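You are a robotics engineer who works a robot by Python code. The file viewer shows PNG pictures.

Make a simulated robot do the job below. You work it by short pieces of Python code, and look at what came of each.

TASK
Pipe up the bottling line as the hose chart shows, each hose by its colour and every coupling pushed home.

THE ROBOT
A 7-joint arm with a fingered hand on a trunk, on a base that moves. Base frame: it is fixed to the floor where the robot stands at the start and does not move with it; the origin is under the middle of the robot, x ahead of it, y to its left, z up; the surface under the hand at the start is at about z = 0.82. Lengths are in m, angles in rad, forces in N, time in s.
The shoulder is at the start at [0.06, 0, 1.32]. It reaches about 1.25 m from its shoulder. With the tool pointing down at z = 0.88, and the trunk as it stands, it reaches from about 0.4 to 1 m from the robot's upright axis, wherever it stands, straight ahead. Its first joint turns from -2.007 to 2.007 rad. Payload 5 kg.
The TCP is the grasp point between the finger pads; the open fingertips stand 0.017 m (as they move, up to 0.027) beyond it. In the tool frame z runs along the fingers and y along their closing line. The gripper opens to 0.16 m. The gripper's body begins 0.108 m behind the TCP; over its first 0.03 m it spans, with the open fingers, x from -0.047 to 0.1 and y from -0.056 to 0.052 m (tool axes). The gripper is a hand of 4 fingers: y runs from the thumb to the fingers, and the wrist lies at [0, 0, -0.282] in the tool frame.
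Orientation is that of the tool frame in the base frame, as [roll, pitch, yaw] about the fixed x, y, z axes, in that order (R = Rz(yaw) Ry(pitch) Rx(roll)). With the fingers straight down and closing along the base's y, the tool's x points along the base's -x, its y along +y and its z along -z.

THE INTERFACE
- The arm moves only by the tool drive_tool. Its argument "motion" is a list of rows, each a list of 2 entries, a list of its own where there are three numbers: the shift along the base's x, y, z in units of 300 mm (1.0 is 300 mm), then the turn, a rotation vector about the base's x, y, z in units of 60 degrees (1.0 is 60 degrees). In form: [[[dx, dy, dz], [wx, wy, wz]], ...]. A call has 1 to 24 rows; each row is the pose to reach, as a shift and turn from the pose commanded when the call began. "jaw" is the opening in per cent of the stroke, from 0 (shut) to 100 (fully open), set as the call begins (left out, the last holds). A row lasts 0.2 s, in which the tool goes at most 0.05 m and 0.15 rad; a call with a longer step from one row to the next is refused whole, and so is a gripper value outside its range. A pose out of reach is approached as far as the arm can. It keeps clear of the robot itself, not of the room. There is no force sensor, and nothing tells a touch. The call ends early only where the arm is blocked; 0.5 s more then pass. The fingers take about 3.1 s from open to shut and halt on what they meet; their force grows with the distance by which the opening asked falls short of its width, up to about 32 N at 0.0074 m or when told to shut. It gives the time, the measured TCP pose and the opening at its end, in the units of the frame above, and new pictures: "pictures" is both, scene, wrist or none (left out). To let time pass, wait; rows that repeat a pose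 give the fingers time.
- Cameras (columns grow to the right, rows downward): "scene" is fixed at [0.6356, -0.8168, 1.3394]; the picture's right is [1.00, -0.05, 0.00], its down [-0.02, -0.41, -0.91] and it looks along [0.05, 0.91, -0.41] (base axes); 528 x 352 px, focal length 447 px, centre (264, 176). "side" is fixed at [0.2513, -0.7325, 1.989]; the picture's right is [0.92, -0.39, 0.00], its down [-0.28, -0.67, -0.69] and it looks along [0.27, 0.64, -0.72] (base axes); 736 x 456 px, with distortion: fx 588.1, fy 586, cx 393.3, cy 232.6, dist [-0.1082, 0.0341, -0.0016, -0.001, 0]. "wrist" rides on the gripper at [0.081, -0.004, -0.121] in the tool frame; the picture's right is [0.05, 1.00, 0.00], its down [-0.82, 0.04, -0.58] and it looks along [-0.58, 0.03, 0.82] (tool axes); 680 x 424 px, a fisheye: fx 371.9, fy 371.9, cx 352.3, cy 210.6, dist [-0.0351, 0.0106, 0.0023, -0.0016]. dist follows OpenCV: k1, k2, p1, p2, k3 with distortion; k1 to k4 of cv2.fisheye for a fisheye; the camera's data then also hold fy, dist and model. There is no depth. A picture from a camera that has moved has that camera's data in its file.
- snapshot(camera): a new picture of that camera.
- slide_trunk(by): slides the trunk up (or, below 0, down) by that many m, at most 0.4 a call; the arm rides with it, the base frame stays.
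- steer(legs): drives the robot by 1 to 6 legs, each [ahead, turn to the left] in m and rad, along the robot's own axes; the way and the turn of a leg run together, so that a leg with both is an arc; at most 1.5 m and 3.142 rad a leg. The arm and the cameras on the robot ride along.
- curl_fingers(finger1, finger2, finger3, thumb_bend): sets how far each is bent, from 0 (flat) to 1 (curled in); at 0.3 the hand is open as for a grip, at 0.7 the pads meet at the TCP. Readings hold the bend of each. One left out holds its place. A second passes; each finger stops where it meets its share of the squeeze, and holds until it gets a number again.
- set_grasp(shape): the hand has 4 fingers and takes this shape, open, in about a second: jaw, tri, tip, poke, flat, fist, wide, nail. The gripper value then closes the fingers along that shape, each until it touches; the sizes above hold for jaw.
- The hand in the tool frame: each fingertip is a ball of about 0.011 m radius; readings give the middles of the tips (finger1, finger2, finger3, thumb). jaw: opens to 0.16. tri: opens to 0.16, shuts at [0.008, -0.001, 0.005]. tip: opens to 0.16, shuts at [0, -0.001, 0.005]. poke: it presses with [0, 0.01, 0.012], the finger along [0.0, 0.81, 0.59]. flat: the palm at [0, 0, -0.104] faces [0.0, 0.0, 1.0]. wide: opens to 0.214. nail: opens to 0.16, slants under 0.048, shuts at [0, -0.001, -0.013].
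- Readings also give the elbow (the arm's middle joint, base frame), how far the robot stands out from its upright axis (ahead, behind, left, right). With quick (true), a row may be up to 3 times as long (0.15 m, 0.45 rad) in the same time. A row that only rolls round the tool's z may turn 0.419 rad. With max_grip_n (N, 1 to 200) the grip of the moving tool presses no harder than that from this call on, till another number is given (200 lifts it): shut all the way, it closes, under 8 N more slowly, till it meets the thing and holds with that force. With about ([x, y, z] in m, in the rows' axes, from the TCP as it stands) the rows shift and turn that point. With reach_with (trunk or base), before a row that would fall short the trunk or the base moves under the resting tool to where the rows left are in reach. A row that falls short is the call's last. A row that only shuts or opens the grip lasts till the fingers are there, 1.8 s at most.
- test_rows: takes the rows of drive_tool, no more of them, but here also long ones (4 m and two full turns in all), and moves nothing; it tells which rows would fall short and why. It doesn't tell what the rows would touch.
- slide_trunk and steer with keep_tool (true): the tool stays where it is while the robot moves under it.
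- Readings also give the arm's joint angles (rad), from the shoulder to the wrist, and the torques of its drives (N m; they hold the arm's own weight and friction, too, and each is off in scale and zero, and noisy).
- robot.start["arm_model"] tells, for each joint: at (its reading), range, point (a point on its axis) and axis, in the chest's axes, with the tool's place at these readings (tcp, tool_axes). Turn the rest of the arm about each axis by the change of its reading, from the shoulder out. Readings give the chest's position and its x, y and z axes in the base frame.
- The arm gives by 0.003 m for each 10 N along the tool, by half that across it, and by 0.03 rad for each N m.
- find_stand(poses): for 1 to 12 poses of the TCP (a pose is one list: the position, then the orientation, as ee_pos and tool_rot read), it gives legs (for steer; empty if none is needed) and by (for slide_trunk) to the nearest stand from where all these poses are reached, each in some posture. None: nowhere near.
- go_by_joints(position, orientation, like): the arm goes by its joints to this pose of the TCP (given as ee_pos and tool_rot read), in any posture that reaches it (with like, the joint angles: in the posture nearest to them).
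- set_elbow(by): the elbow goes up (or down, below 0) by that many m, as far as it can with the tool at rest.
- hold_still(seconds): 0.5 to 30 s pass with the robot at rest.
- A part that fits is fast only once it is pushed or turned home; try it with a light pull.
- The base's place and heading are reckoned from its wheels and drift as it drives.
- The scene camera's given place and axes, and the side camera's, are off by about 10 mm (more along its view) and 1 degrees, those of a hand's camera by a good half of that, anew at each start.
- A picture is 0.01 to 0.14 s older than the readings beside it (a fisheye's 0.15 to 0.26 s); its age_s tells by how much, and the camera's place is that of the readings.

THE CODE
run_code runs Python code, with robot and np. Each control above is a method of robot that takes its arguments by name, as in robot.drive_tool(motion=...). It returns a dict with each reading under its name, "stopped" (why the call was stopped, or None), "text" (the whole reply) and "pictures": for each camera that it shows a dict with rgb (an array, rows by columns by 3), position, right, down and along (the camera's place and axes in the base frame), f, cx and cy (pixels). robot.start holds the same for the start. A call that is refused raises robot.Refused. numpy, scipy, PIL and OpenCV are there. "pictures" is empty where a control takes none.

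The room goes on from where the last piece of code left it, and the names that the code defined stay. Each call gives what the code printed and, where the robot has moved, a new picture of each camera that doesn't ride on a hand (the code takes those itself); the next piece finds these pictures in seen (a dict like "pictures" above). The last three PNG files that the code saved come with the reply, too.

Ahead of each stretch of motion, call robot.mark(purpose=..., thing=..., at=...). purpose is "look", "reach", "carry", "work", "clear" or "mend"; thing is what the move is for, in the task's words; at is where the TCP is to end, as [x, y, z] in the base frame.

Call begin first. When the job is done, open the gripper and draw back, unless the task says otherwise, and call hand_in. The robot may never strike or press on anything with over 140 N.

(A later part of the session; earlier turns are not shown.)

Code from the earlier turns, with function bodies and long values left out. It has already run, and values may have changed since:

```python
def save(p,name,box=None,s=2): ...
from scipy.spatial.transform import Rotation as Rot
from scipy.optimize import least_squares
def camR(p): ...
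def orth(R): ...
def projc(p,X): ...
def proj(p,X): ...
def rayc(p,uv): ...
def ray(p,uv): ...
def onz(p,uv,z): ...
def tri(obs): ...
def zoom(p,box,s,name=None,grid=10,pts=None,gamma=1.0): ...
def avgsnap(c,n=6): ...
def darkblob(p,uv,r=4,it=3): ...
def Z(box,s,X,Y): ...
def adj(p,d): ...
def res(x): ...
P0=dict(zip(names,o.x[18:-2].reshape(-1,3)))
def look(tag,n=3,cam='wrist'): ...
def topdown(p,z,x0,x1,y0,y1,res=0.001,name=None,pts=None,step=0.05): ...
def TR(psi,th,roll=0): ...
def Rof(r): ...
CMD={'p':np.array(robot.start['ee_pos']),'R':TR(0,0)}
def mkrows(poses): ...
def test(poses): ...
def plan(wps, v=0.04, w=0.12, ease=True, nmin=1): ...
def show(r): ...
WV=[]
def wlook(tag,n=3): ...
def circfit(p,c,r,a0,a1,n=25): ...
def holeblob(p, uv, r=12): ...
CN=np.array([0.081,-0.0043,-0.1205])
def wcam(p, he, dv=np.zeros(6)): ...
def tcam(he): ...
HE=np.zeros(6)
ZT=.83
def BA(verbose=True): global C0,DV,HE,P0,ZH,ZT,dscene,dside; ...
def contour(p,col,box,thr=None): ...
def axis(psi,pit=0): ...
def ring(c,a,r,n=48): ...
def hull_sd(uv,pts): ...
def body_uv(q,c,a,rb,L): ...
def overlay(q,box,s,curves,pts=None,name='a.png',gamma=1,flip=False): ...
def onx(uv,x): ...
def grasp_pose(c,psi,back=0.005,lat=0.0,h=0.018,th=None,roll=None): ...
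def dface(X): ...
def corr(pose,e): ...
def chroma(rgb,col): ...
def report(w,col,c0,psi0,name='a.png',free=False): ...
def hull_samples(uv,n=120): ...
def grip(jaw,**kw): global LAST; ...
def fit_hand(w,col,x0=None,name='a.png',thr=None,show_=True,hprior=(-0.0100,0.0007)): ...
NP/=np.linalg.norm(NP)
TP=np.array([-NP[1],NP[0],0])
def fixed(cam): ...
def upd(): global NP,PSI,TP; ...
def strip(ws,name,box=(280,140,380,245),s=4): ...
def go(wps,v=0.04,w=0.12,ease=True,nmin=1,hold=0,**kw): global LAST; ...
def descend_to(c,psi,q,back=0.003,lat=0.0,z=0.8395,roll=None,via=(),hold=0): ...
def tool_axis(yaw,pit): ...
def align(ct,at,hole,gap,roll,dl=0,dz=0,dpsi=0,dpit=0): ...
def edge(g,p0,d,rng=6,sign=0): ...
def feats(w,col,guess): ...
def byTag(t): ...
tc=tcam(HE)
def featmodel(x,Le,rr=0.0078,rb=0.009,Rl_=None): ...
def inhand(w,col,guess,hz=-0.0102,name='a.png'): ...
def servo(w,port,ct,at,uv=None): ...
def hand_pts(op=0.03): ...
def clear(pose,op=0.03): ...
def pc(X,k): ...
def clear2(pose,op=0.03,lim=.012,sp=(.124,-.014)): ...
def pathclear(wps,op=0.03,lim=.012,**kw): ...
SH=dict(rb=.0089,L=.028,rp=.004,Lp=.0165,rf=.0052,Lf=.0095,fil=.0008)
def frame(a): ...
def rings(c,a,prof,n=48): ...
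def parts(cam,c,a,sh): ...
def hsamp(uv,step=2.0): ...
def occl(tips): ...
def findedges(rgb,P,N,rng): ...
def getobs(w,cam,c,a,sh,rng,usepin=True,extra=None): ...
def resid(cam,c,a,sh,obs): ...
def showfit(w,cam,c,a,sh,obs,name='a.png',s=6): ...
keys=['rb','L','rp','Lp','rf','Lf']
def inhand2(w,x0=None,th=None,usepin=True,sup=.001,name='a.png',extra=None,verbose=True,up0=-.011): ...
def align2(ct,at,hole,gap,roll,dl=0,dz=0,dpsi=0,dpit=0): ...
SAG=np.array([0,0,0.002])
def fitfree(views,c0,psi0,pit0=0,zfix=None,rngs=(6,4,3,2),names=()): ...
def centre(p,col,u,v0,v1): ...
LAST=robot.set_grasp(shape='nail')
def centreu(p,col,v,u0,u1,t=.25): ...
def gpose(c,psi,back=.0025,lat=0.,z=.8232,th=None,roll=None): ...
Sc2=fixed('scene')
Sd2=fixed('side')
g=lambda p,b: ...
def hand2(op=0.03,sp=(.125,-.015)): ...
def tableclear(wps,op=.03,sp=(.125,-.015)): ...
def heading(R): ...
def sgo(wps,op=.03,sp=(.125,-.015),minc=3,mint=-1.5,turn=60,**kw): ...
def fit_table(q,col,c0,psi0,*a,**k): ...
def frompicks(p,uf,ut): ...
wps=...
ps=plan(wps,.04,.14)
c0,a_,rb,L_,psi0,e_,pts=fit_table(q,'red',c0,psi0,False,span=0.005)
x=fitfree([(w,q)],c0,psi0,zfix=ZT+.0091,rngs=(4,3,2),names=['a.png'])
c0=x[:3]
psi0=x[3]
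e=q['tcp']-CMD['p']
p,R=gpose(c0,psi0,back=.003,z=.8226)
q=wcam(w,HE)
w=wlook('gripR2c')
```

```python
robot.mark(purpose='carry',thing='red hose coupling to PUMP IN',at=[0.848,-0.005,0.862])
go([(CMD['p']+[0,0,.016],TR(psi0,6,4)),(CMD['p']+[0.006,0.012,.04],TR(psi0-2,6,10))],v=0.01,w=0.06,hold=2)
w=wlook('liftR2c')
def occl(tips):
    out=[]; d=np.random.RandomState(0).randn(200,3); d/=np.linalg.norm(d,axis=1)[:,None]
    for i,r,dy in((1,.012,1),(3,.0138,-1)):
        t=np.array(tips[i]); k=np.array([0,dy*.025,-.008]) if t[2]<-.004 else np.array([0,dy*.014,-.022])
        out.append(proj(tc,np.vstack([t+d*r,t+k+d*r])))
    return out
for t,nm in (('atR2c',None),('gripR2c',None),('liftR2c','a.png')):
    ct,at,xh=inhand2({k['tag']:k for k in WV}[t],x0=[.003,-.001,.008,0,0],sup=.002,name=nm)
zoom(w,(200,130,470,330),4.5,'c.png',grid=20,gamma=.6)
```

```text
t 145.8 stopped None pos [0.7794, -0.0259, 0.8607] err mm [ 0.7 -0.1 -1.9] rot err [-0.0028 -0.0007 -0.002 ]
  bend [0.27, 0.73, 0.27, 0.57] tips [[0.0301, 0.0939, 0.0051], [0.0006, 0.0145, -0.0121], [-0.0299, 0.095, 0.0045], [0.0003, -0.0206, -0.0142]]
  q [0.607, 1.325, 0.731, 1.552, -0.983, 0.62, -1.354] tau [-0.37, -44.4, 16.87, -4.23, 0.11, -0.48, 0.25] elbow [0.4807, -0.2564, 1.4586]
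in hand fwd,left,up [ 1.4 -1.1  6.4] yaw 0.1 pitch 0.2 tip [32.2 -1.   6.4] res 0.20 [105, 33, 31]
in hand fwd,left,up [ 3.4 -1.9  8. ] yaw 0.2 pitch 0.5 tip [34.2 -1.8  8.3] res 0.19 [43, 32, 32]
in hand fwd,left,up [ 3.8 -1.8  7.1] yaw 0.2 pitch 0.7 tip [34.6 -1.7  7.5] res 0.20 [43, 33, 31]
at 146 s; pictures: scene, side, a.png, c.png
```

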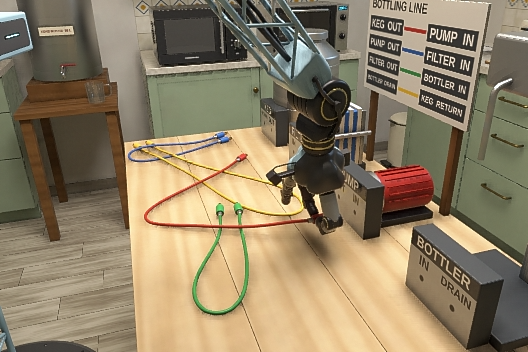

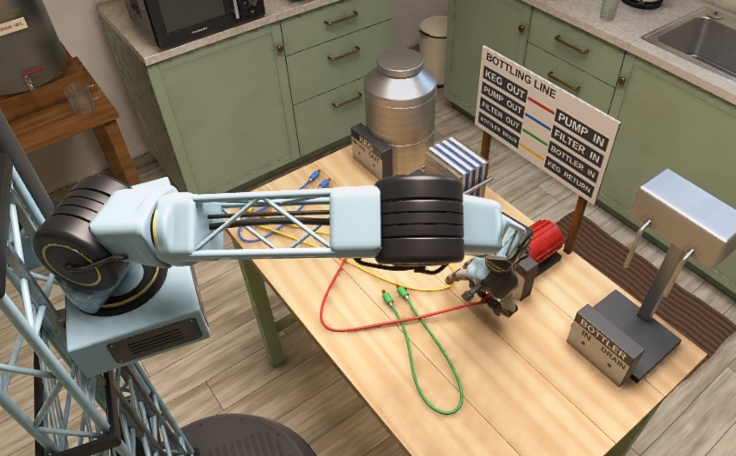

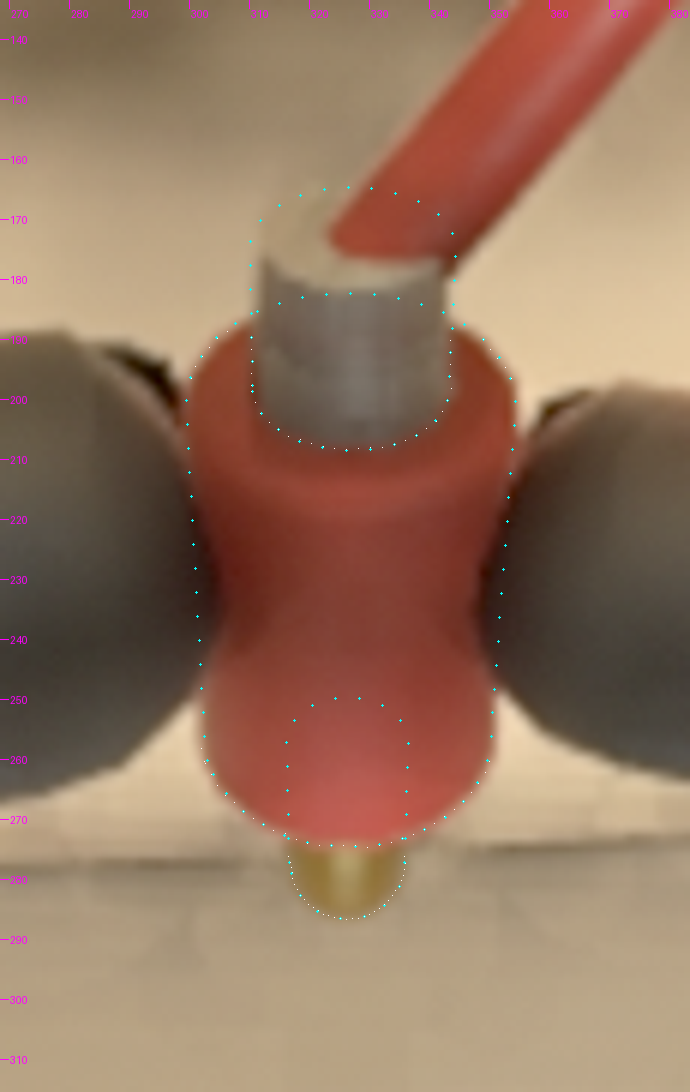

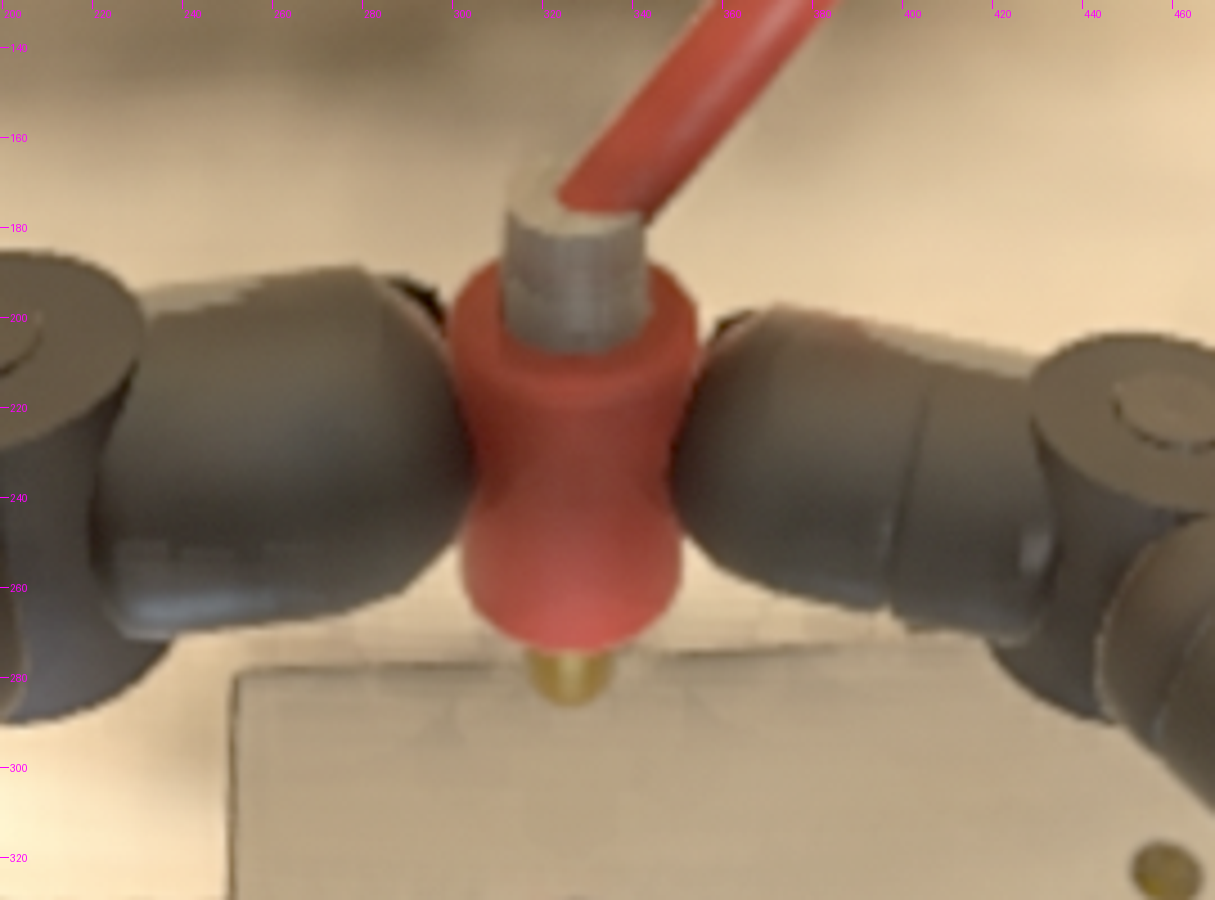

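```python
byT={k['tag']:k for k in WV}
def shapefit(tag,c,psi):
    w_=byT[tag]; q_=wcam(w_,HE); x=np.r_[c[0],c[1],psi,[SH[k] for k in keys]]
    def un(x): 
        sh=dict(SH,**dict(zip(keys,x[3:]))); return np.array([x[0],x[1],ZT+.009]),axis(x[2]),sh
    for rng in (4,3,2,2):
        obs=getobs(w_,q_,*un(x),rng)
        o=least_squares(lambda x:np.r_[resid(q_,*un(x),obs),(x[8]-.0095)*1000],x,loss='cauchy',f_scale=.5,x_scale=[.001,.001,1]+[.001]*6); x=o.x
    print(tag,np.round(x[:3],4),np.round(x[3:]*1000,2),'tcp',np.round(q_['tcp'],4),'ee',w_['ee'],'camz',np.round((w_['position']-w_['Rt']@CN)[2],4))
shapefit('aboveR2c',c0,psi0); shapefit('atR2c',c0,psi0); shapefit('aboveR2',[.8138,.2099],70.3); shapefit('atR2',[.8131,.2085],70.3)
```

```text
aboveR2c [ 0.7753 -0.0393 19.5804] [ 9.16 28.46  4.09 16.66  5.34  9.5 ] tcp [ 0.7742 -0.0404  0.8492] ee [ 0.7743 -0.0404  0.8487] camz 0.8497
atR2c [ 0.7732 -0.0389 19.5551] [ 8.94 28.06  4.09 16.11  5.24  9.5 ] tcp [ 0.7734 -0.0374  0.8209] ee [ 0.7737 -0.0368  0.8207] camz 0.8209
aboveR2 [ 0.814   0.2099 70.224 ] [ 9.15 29.14  4.05 16.34  5.27  9.5 ] tcp [0.8114 0.2111 0.8657] ee [0.8122 0.2109 0.8654] camz 0.8658
atR2 [ 0.8132  0.2086 70.0302] [ 9.15 29.18  3.68 16.27  5.42  9.5 ] tcp [0.8113 0.2067 0.8397] ee [0.8108 0.2069 0.8388] camz 0.8409
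at 146 s; pictures: none, as the robot has not moved
```

```python
SH.update(rb=.00896,L=.0281,rp=.00409,Lp=.01615,rf=.00526); LB=SH['L']; LP=SH['Lp']
for t,nm in (('atR2c',None),('gripR2c',None),('liftR2c',None)):
    ct,at,xh=inhand2(byT[t],x0=[.002,-.001,.009,0,0],sup=.001,name=nm)
for ro in (34,37,40,43):
    ps=align2(ct,at,P0['pump_in'],-LP-.001,ro); P,N=hand2(.011); d=ps[0][2]+P[:,:3]@ps[1][2]-P[:,3]-ZT
    print(ro,np.round(ps[0],3),clear2(ps,op=.011,sp=(.126,-.016),lim=.015),'table',round(d.min()*1000,1))
```

```text
in hand fwd,left,up [-0.6 -1.   8.3] yaw 0.1 pitch 0.1 tip [29.6 -0.9  8.4] res 0.19 [105, 36, 31]
in hand fwd,left,up [ 0.9 -1.8 10.4] yaw 0.2 pitch 0.3 tip [31.1 -1.7 10.6] res 0.19 [45, 34, 31]
in hand fwd,left,up [ 1.4 -1.6  9.4] yaw 0.2 pitch 0.4 tip [31.6 -1.6  9.7] res 0.20 [43, 35, 31]
34 [ 0.847 -0.001  0.858] {'pump/f2': 4.1, 'pump/f3': -7.8, 'pump/thumb': 2.3, 'motor/f3': 12.3} table 15.3
37 [ 0.847 -0.     0.858] {'pump/f2': 4.1, 'pump/f3': -2.6, 'pump/thumb': 2.2, 'motor/f3': 12.8} table 12.8
40 [0.847 0.    0.858] {'pump/f2': 4.1, 'pump/f3': 2.3, 'pump/thumb': 2.2, 'motor/f3': 13.3} table 10.4
43 [0.847 0.    0.859] {'pump/f2': 4.1, 'pump/f3': 7.0, 'pump/thumb': 2.2} table 8.0
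at 146 s; pictures: none, as the robot has not moved
```

```python
RO=42
pA=align2(ct,at,P0['pump_in'],0.036,26)
sgo([(pA[0]+SAG,pA[1])],op=.011,sp=(.095,.005),v=0.012,w=0.06,hold=2,max_grip_n=22)
w=wlook('roll26'); ct,at,xh=inhand2(w,xh,sup=.001,name=None); print(LAST['grip_width'])
zoom(w,(200,130,470,360),4.5,'c.png',grid=20,gamma=.6)
```

```text
t 147.5 stopped None pos [0.7969, -0.015, 0.8588] err mm [ 0.7 -0.  -0.1] rot err [-0.0005  0.0024  0.0058]
  bend [0.27, 0.73, 0.26, 0.57] tips [[0.0296, 0.0954, 0.0042], [0.0006, 0.0145, -0.0121], [-0.0305, 0.095, 0.0038], [0.0009, -0.0204, -0.0136]]
  q [0.728, 1.515, 0.927, 1.372, -0.785, 0.801, -1.621] tau [-0.2, -45.52, 19.14, -3.63, 0.46, -0.36, 0.3] elbow [0.4574, -0.3083, 1.3693]
in hand fwd,left,up [ 1.4 -1.6  9.3] yaw 0.2 pitch 0.5 tip [31.6 -1.5  9.6] res 0.20 [42, 35, 31]
0.0109
at 148 s; pictures: scene, side, c.png
```

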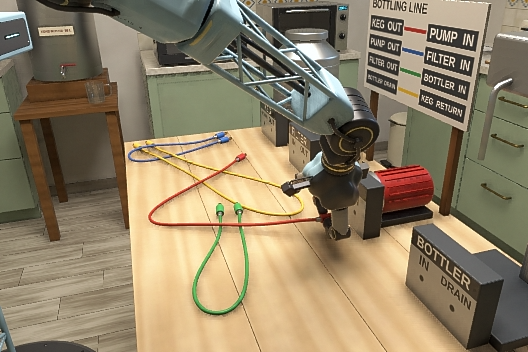

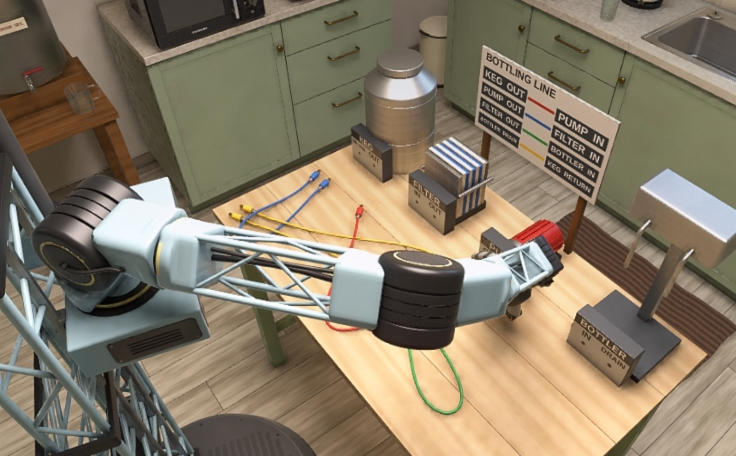

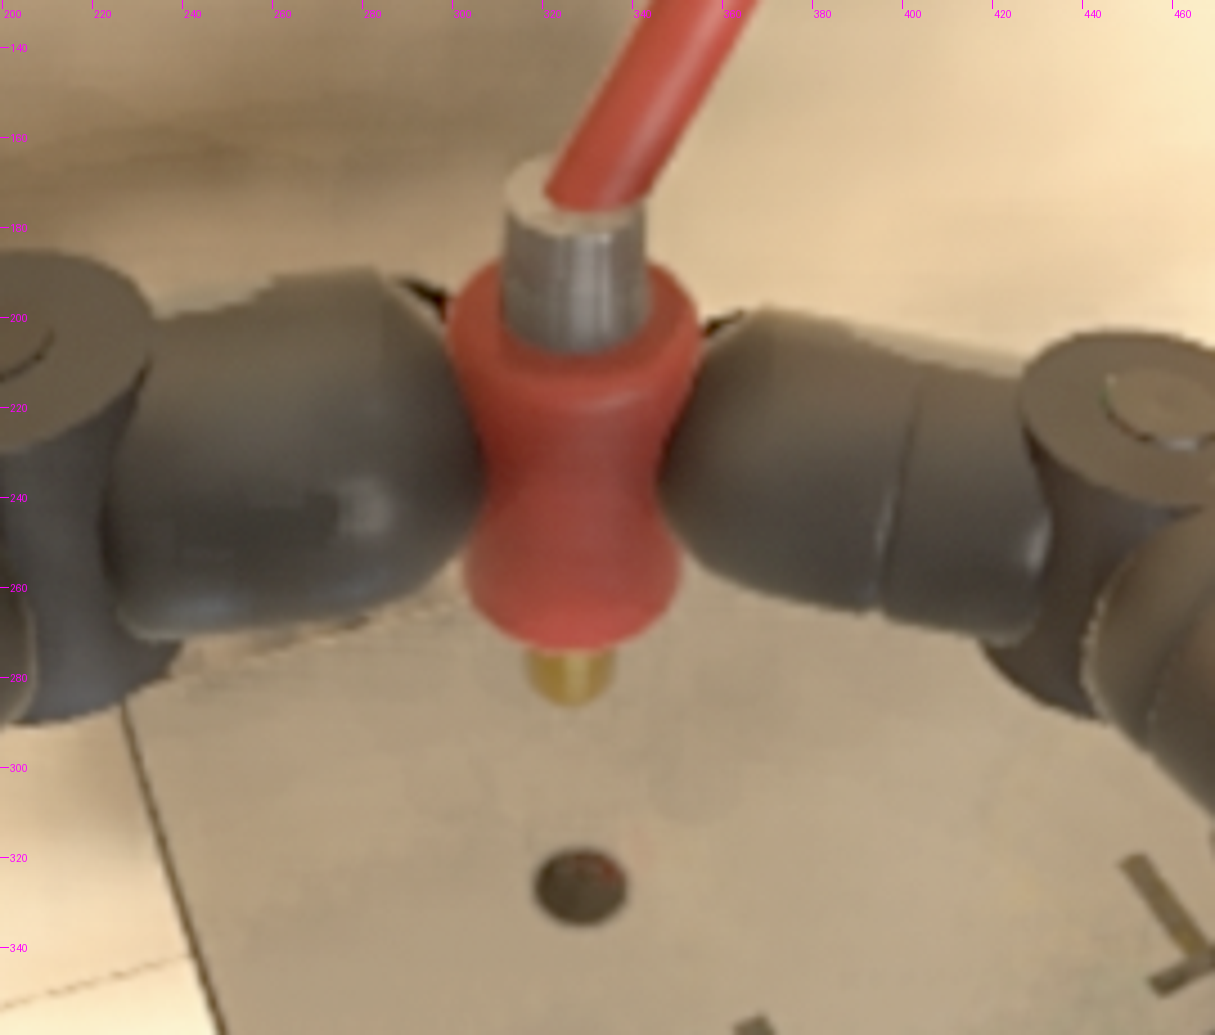

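```python
pA=align2(ct,at,P0['pump_in'],0.024,RO)
sgo([(pA[0]+SAG*.7,pA[1])],op=.011,sp=(.095,.005),v=0.012,w=0.06)
LAST=robot.curl_fingers(finger1=0,finger3=0); show(LAST)
w=wlook('roll42'); ct,at,xh=inhand2(w,xh,sup=.001,name=None); print(LAST['grip_width'])
e,a,q=servo(w,'pump_in',ct,at)
zoom(w,(200,130,470,360),4.5,'c.png',grid=20,gamma=.6)
```

```text
t 149.2 stopped None pos [0.8085, -0.0103, 0.8588] err mm [ 1.2 -0.1 -1.4] rot err [ 0.0037 -0.0066  0.0028]
  bend [0.27, 0.73, 0.26, 0.57] tips [[0.0296, 0.0954, 0.0042], [0.0002, 0.0137, -0.0117], [-0.0305, 0.095, 0.0038], [0.0009, -0.0204, -0.0136]]
  q [0.777, 1.702, 1.084, 1.162, -0.639, 1.023, -1.843] tau [-0.04, -46.56, 19.57, -2.77, 0.75, 0.14, 0.3] elbow [0.4369, -0.3172, 1.2838]
t 150.1 stopped None pos [0.8084, -0.0104, 0.8587] err mm [ 1.1 -0.2 -1.5] rot err [ 0.0037 -0.0066  0.0028]
  bend [0.05, 0.73, 0.05, 0.57] tips [[0.0296, 0.121, -0.0121], [0.0002, 0.0137, -0.0117], [-0.0298, 0.1217, -0.0124], [0.0009, -0.0204, -0.0136]]
  q [0.777, 1.702, 1.084, 1.164, -0.639, 1.021, -1.841] tau [-1.24, -46.48, 19.83, -2.89, 0.85, 0.27, 0.26] elbow [0.4369, -0.3172, 1.2838]
in hand fwd,left,up [ 1.8 -1.6  8.9] yaw 0.3 pitch 0.6 tip [32.  -1.5  9.3] res 0.20 [40, 35, 31]
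0.1287
hole px [327.747  313.0697] vs map mm [0.2 0.2] | tip: gap 23.3 left -0.7 up -0.2 | yaw 0.2 pitch 0.5
at 150 s; pictures: scene, side, c.png
```

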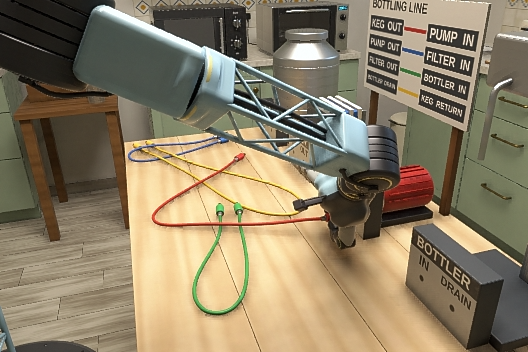

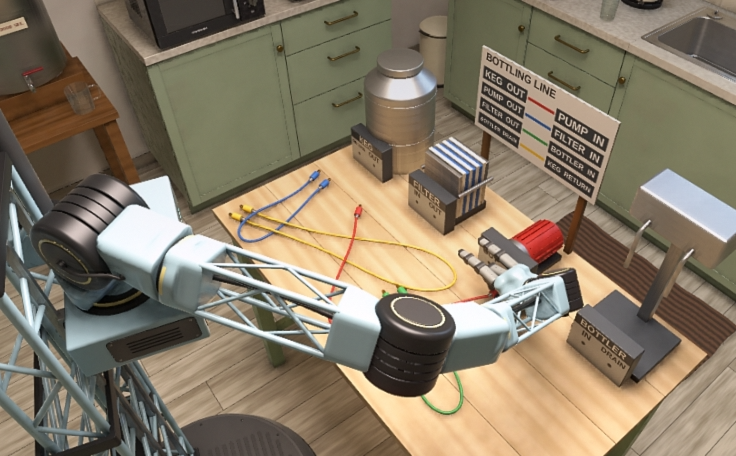

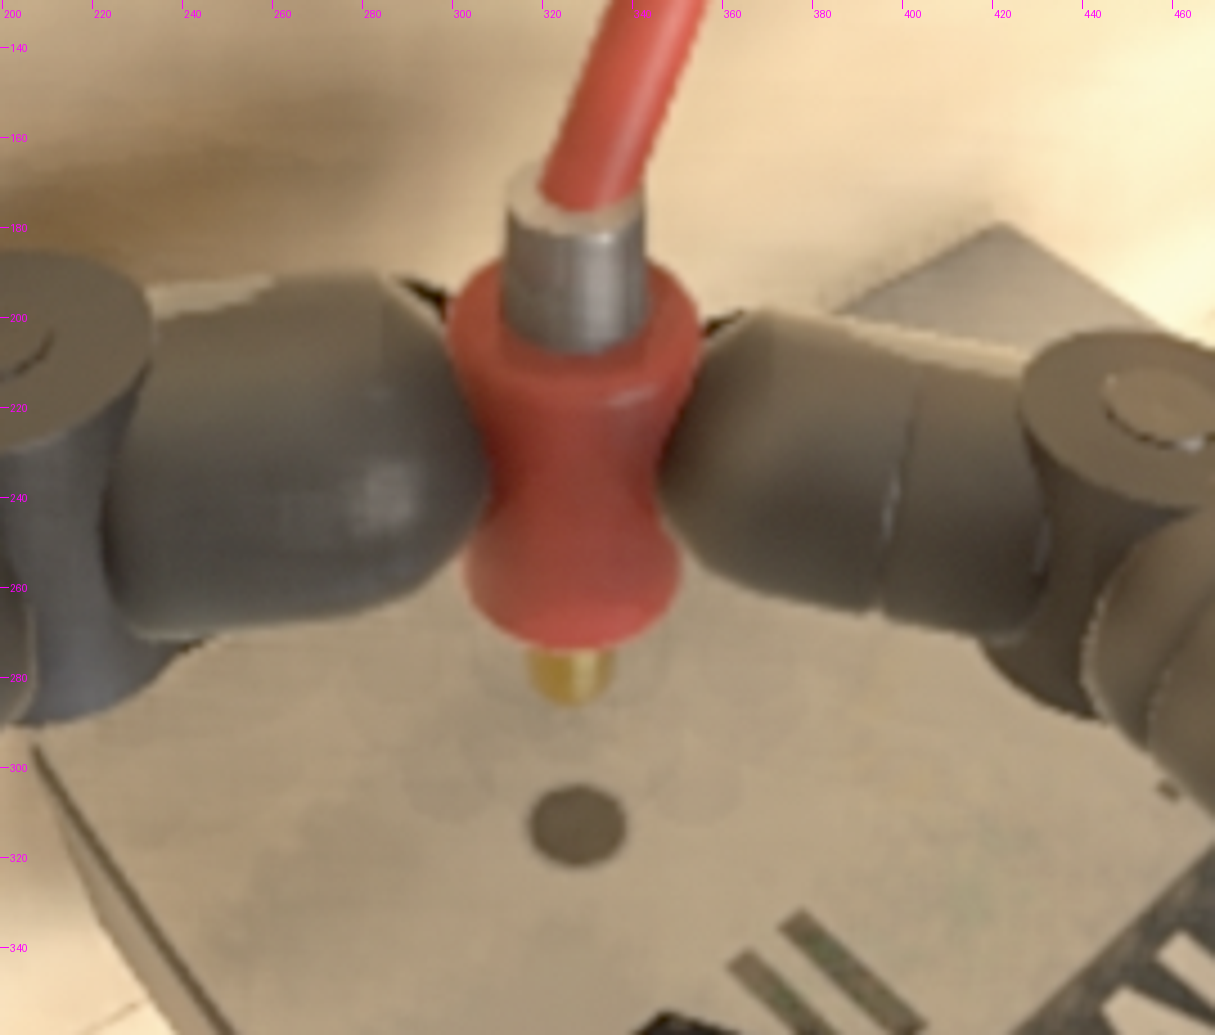

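```python
robot.mark(purpose='work',thing='red hose coupling into PUMP IN',at=[float(k) for k in align2(ct,at,P0['pump_in'],-LP,RO)[0]])
def adv(d,dl=0,dz=0,v=.008,hold=2,**kw):
    return go([(CMD['p']+NP*d+TP*dl+np.array([0,0,dz]),CMD['R'])],v=v,hold=hold,**kw)
def look2(port,tag,usepin=True,box=(230,150,430,330),name='c.png'):
    global ct,at,xh,w,q,e
    w=wlook(tag); ct,at,xh=inhand2(w,xh,sup=.0004,name=None,usepin=usepin); q=wcam(w,HE)
    tip=q['tcp']+q['Rtool']@(ct+at*(LB/2+LP)); e=tip-P0[port]
    print('by map: gap %.1f left %.1f up %.1f'%(-e@NP*1000,e@TP*1000,e[2]*1000))
    ring_=proj(q,rings(P0[port],NP,[(0,.00485)],24))
    overlay(w,box,6,[ring_],None,name,gamma=.6)
adv(0.020,dl=.0006,dz=.0002)
look2('pump_in','gap3')
```

```text
t 151.4 stopped None pos [0.8265, -0.0053, 0.8579] err mm [ 0.  -0.7 -2.5] rot err [ 0.0037 -0.0066  0.0048]
  bend [0.04, 0.73, 0.03, 0.57] tips [[0.0299, 0.1218, -0.0129], [0.0002, 0.0137, -0.0117], [-0.0304, 0.1233, -0.0134], [0.0009, -0.0204, -0.0136]]
  q [0.733, 1.714, 1.094, 1.091, -0.625, 1.051, -1.855] tau [-1.11, -47.92, 18.98, -3.1, 0.71, 0.22, 0.2] elbow [0.449, -0.3023, 1.2803]
in hand fwd,left,up [ 1.8 -1.6  9. ] yaw 0.3 pitch 1.0 tip [32.  -1.5  9.5] res 0.21 [40, 36, 30]
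by map: gap 3.1 left -0.1 up -0.2
at 151 s; pictures: scene, side, c.png
```

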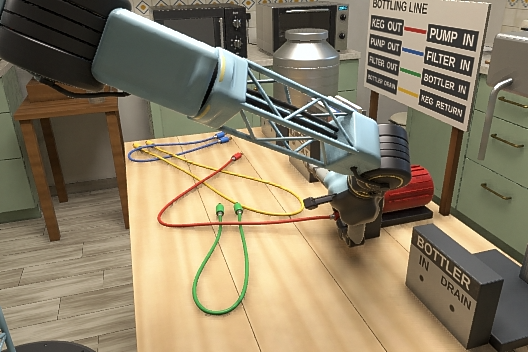

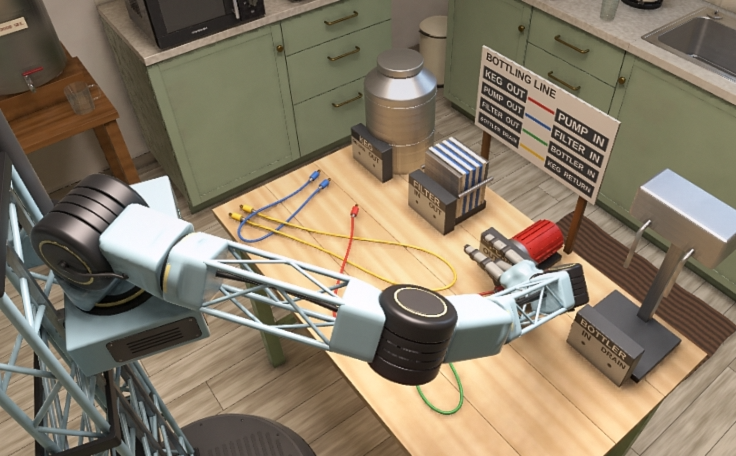

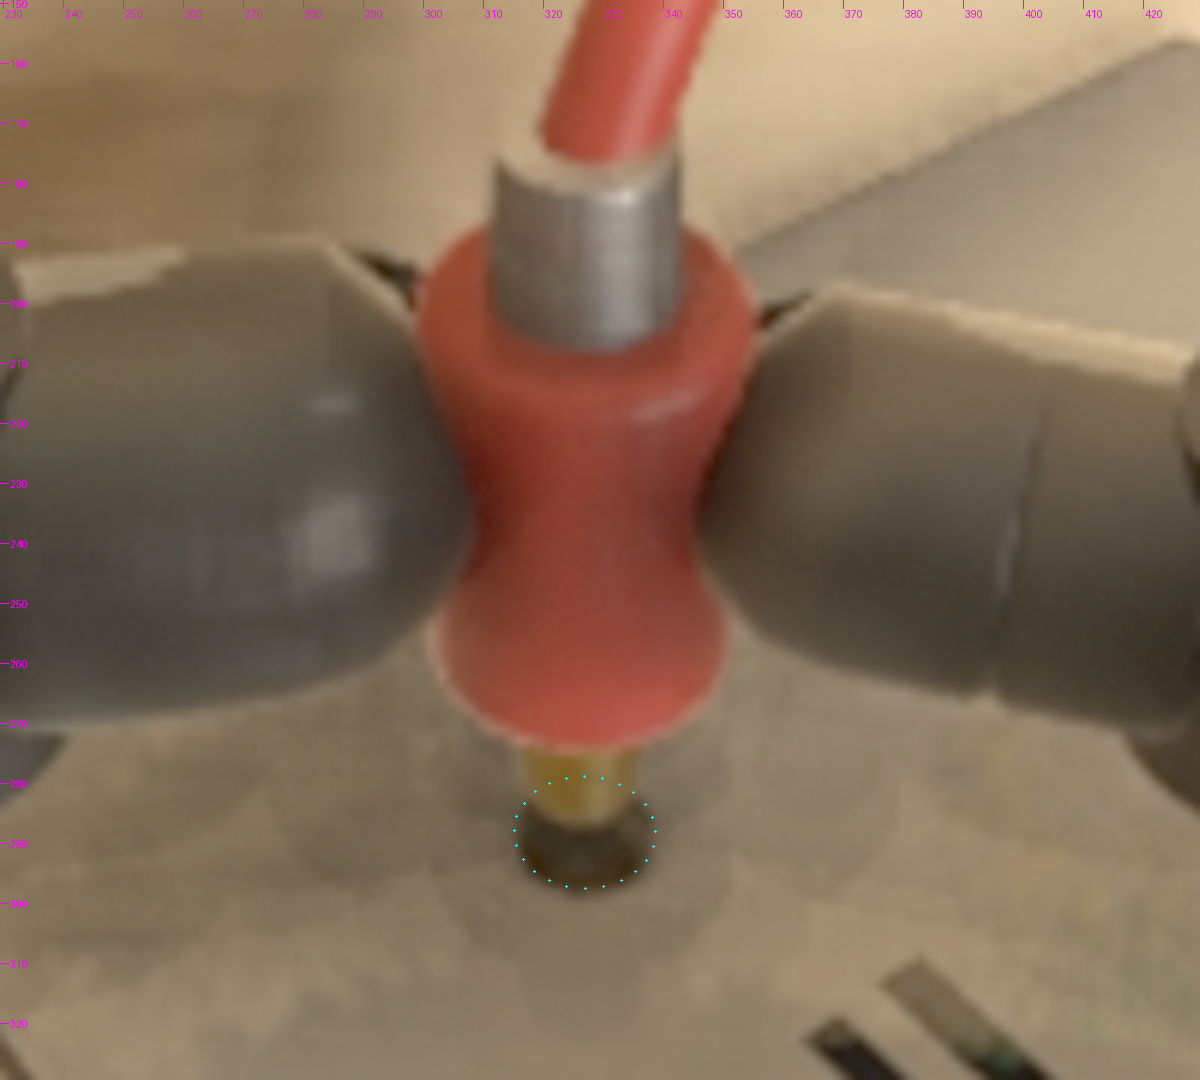

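```python
adv(0.006,v=.003)
look2('pump_in','gap-3')
```

```text
t 152.7 stopped None pos [0.8328, -0.0024, 0.8594] err mm [ 0.5  0.6 -1. ] rot err [ 0.0037 -0.0066  0.0028]
  bend [0.04, 0.73, 0.03, 0.57] tips [[0.0299, 0.1218, -0.0129], [0.0002, 0.0145, -0.0117], [-0.0304, 0.1233, -0.0134], [0.0009, -0.0204, -0.0136]]
  q [0.721, 1.716, 1.098, 1.068, -0.621, 1.058, -1.859] tau [-0.95, -47.38, 18.93, -2.53, 0.79, 0.15, 0.34] elbow [0.457, -0.2962, 1.279]
in hand fwd,left,up [ 1.4 -1.6  9.6] yaw 0.4 pitch 2.5 tip [31.6 -1.4 10.9] res 0.39 [44, 37, 30]
by map: gap -2.4 left -0.7 up 2.0
at 153 s; pictures: scene, side, c.png
```

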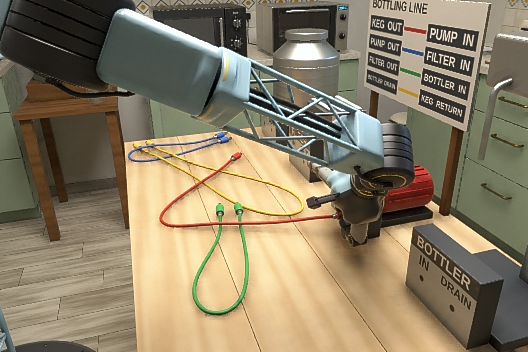

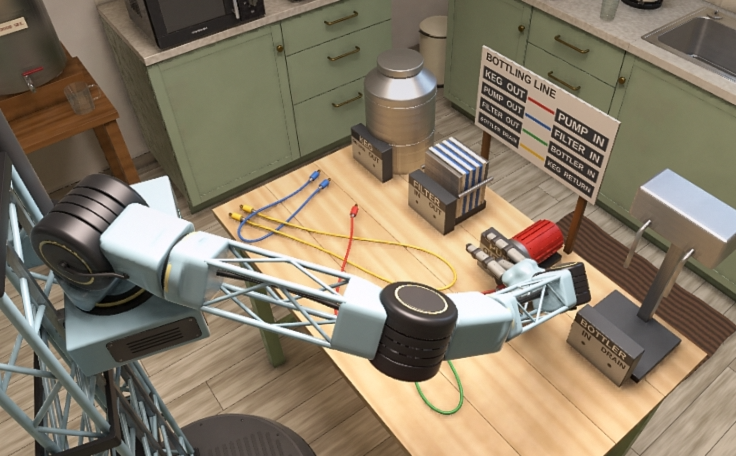

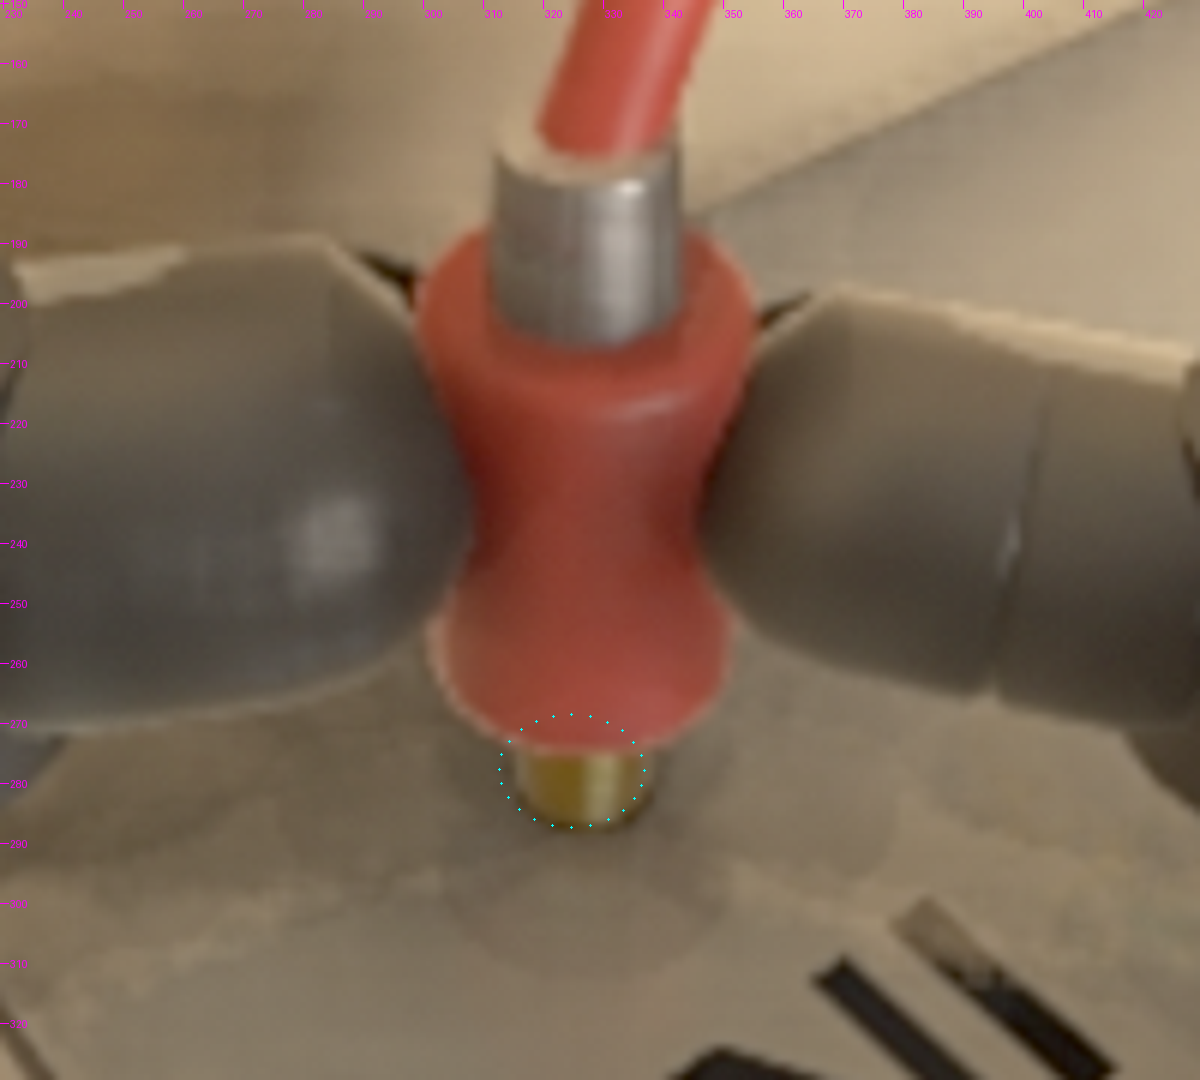

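```python
adv(0.0045,v=.003)
look2('pump_in','gap-7',usepin=False)
```

```text
t 153.6 stopped None pos [0.8351, -0.0023, 0.8591] err mm [-1.5 -0.4 -1.3] rot err [ 0.0037 -0.0066  0.0028]
  bend [0.04, 0.73, 0.03, 0.57] tips [[0.0299, 0.1218, -0.0129], [0.0002, 0.0145, -0.0117], [-0.0304, 0.1233, -0.0134], [0.0009, -0.0204, -0.0136]]
  q [0.714, 1.719, 1.1, 1.056, -0.62, 1.065, -1.862] tau [-1.4, -48.51, 20.93, -1.76, 1.0, -0.96, 0.31] elbow [0.4571, -0.2941, 1.2754]
in hand fwd,left,up [ 1.7 -1.7  9.5] yaw -0.1 pitch 4.4 tip [31.8 -1.7 11.8] res 0.19 [44, 0, 29]
by map: gap -5.0 left -1.1 up 1.6
at 154 s; pictures: scene, side, c.png
```

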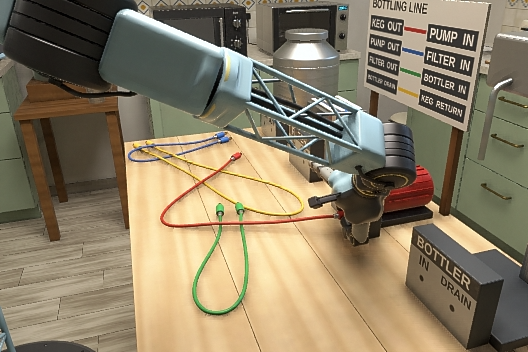

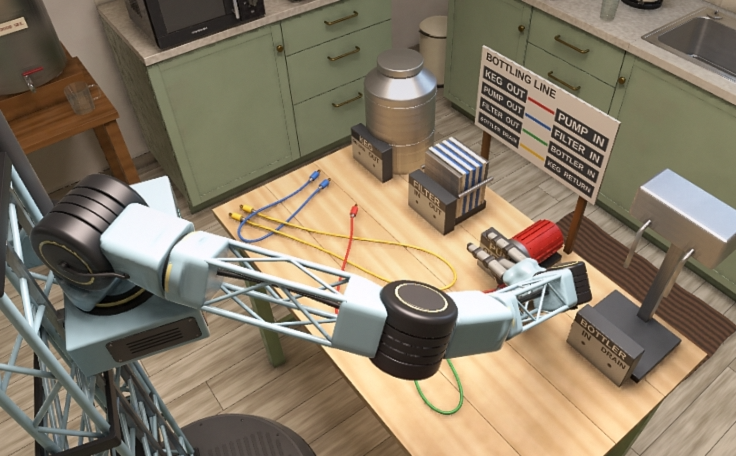

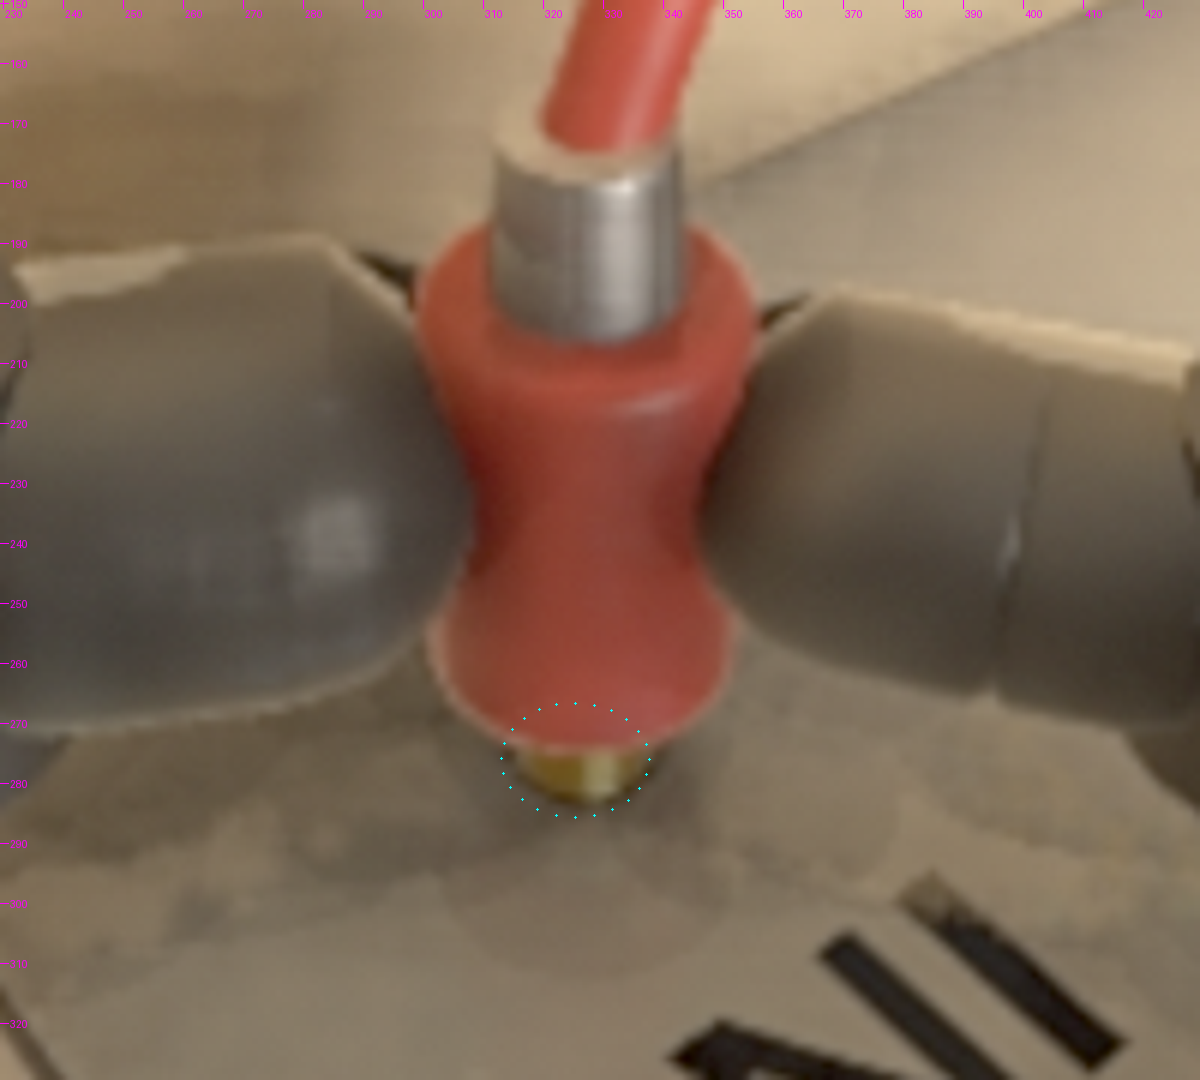

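```python
AM=robot.start['arm_model']; print(AM.keys() if isinstance(AM,dict) else type(AM)); print(AM)
```

```text
dict_keys(['at', 'range', 'point', 'axis', 'slides', 'tcp', 'tool_axes'])
{'at': [0.25133, 0.53075, 0.46653, 2.02284, -0.3742, 0.67056, -1.11422], 'range': [[-1.95477, 1.95477], [-0.31416, 2.70526], [-2.56563, 2.56563], [0.03491, 2.56563], [-2.86234, 2.86234], [-2.00713, 2.00713], [-3.00197, 3.00197]], 'point': [[0.0599, -0.0001, -0.0999], [0.0599, -0.0001, 0.0001], [0.1333, -0.019, 0.1292], [0.3417, -0.0524, 0.4111], [0.4591, -0.0122, 0.3205], [0.6339, 0.0739, 0.0751], [0.6338, 0.0739, 0.0051]], 'axis': [[0.0001, 0.0001, -1.0], [0.2487, 0.9686, 0.0001], [0.4902, -0.126, 0.8624], [-0.1537, 0.9615, 0.2278], [0.5576, 0.2747, -0.7834], [-0.4412, 0.8974, 0.0007], [-0.0002, 0.0006, -1.0]], 'slides': [False, False, False, False, False, False, False], 'tcp': [0.6338, 0.074, -0.2066], 'tool_axes': [[-1.0, -0.0003, 0.0002], [-0.0003, 1.0, 0.0006], [-0.0002, 0.0006, -1.0]]}
at 154 s; pictures: none, as the robot has not moved
```

```python
def fk(rd):
    qj=np.array(rd['joint angles'])-AM['at']; R=np.eye(3); t=np.zeros(3); ax=[];pt=[]
    for i in range(7):
        a=R@np.array(AM['axis'][i]); p=R@np.array(AM['point'][i])+t; ax.append(a); pt.append(p)
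        Ri=Rot.from_rotvec(a/np.linalg.norm(a)*qj[i]).as_matrix(); R=Ri@R; t=Ri@(t-p)+p
    tcp=R@np.array(AM['tcp'])+t; J=np.array([np.cross(a,tcp-p) for a,p in zip(ax,pt)])
    return tcp+np.array(rd['chest position']),J
def taus(n=8):
    rs=[robot.snapshot(camera='scene') for i in range(n)]; return np.mean([r['joint torques'] for r in rs],0),np.std([r['joint torques'] for r in rs],0)
SIG=np.array([.7,.8,.7,.6,.12,.12,.08])
def force(rd,ref,tau=None):
    _,J=fk(rd); d=(np.array(rd['joint torques']) if tau is None else tau)-ref
    F=np.linalg.lstsq(J/SIG[:,None],d/SIG,rcond=None)[0]; return np.round([F@NP,F@TP,F[2]],1)
byT={k['tag']:k for k in WV}
ref=np.mean([byT[t]['rd']['joint torques'] for t in('gap3','gap-3')],0)
for t in ('roll42','gap3','gap-3','gap-7'): print(t,byT[t]['rd']['joint torques'],force(byT[t]['rd'],ref),np.round(fk(byT[t]['rd'])[0],4))
m,s=taus(); print(m,s,force(LAST,ref,m)); print(np.round(fk(LAST)[1]@np.array([NP,TP,[0,0,1]]).T,2))
```

```text
Traceback (most recent call last):
  File "code105", line 15, in <module>
    ref=np.mean([byT[t]['rd']['joint torques'] for t in('gap3','gap-3')],0)
                 ~~~~~~~~~~~~^^^^^^^^^^^^^^^^^
KeyError: 'joint torques'
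at 154 s; pictures: none, as the robot has not moved
```

```python
ref=np.mean([[-1.11,-47.92,18.98,-3.1,0.71,0.22,0.2],[-0.95,-47.38,18.93,-2.53,0.79,0.15,0.34]],0)
print(force(LAST,ref),np.round(fk(LAST)[0],4)); print(np.round(fk(LAST)[1]@np.array([NP,TP,[0,0,1]]).T,2))
_wl=wlook
def wlook(tag,n=3):
    p=_wl(tag,n); p['L']={k:v for k,v in LAST.items() if k not in('pictures','text')}; p['cmd']=CMD['p'].copy(); return p
```

```text
[ 4.2  0.7 -0.6] [ 0.8357 -0.0027  0.8593]
[[-0.2  -0.75 -0.  ]
 [-0.29  0.42 -0.59]
 [ 0.39  0.17  0.5 ]
 [-0.22  0.57  0.02]
 [ 0.07  0.17  0.16]
 [-0.27  0.08  0.03]
 [-0.   -0.   -0.  ]]
at 154 s; pictures: none, as the robot has not moved
```

```python
adv(0.004,v=.003)
print('F',force(LAST,ref)); look2('pump_in','in3',usepin=False)
```

```text
t 154.5 stopped None pos [0.839, -0.0024, 0.8582] err mm [-1.5 -1.5 -2.2] rot err [0.0042 0.0016 0.004 ]
  bend [0.04, 0.73, 0.03, 0.57] tips [[0.0299, 0.1218, -0.0129], [0.0002, 0.0145, -0.0117], [-0.0304, 0.1233, -0.0134], [0.0009, -0.0204, -0.0136]]
  q [0.7, 1.723, 1.101, 1.031, -0.613, 1.079, -1.862] tau [-1.23, -48.91, 19.76, -2.78, 0.9, -1.17, 0.41] elbow [0.4597, -0.2875, 1.2795]
F [ 4.7 -0.1 -1.1]
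in hand fwd,left,up [ 1.7 -1.6  9.5] yaw 0.2 pitch 5.0 tip [31.8 -1.5 12.2] res 0.20 [46, 0, 29]
by map: gap -8.7 left -1.9 up 2.4
at 155 s; pictures: scene, side, c.png
```

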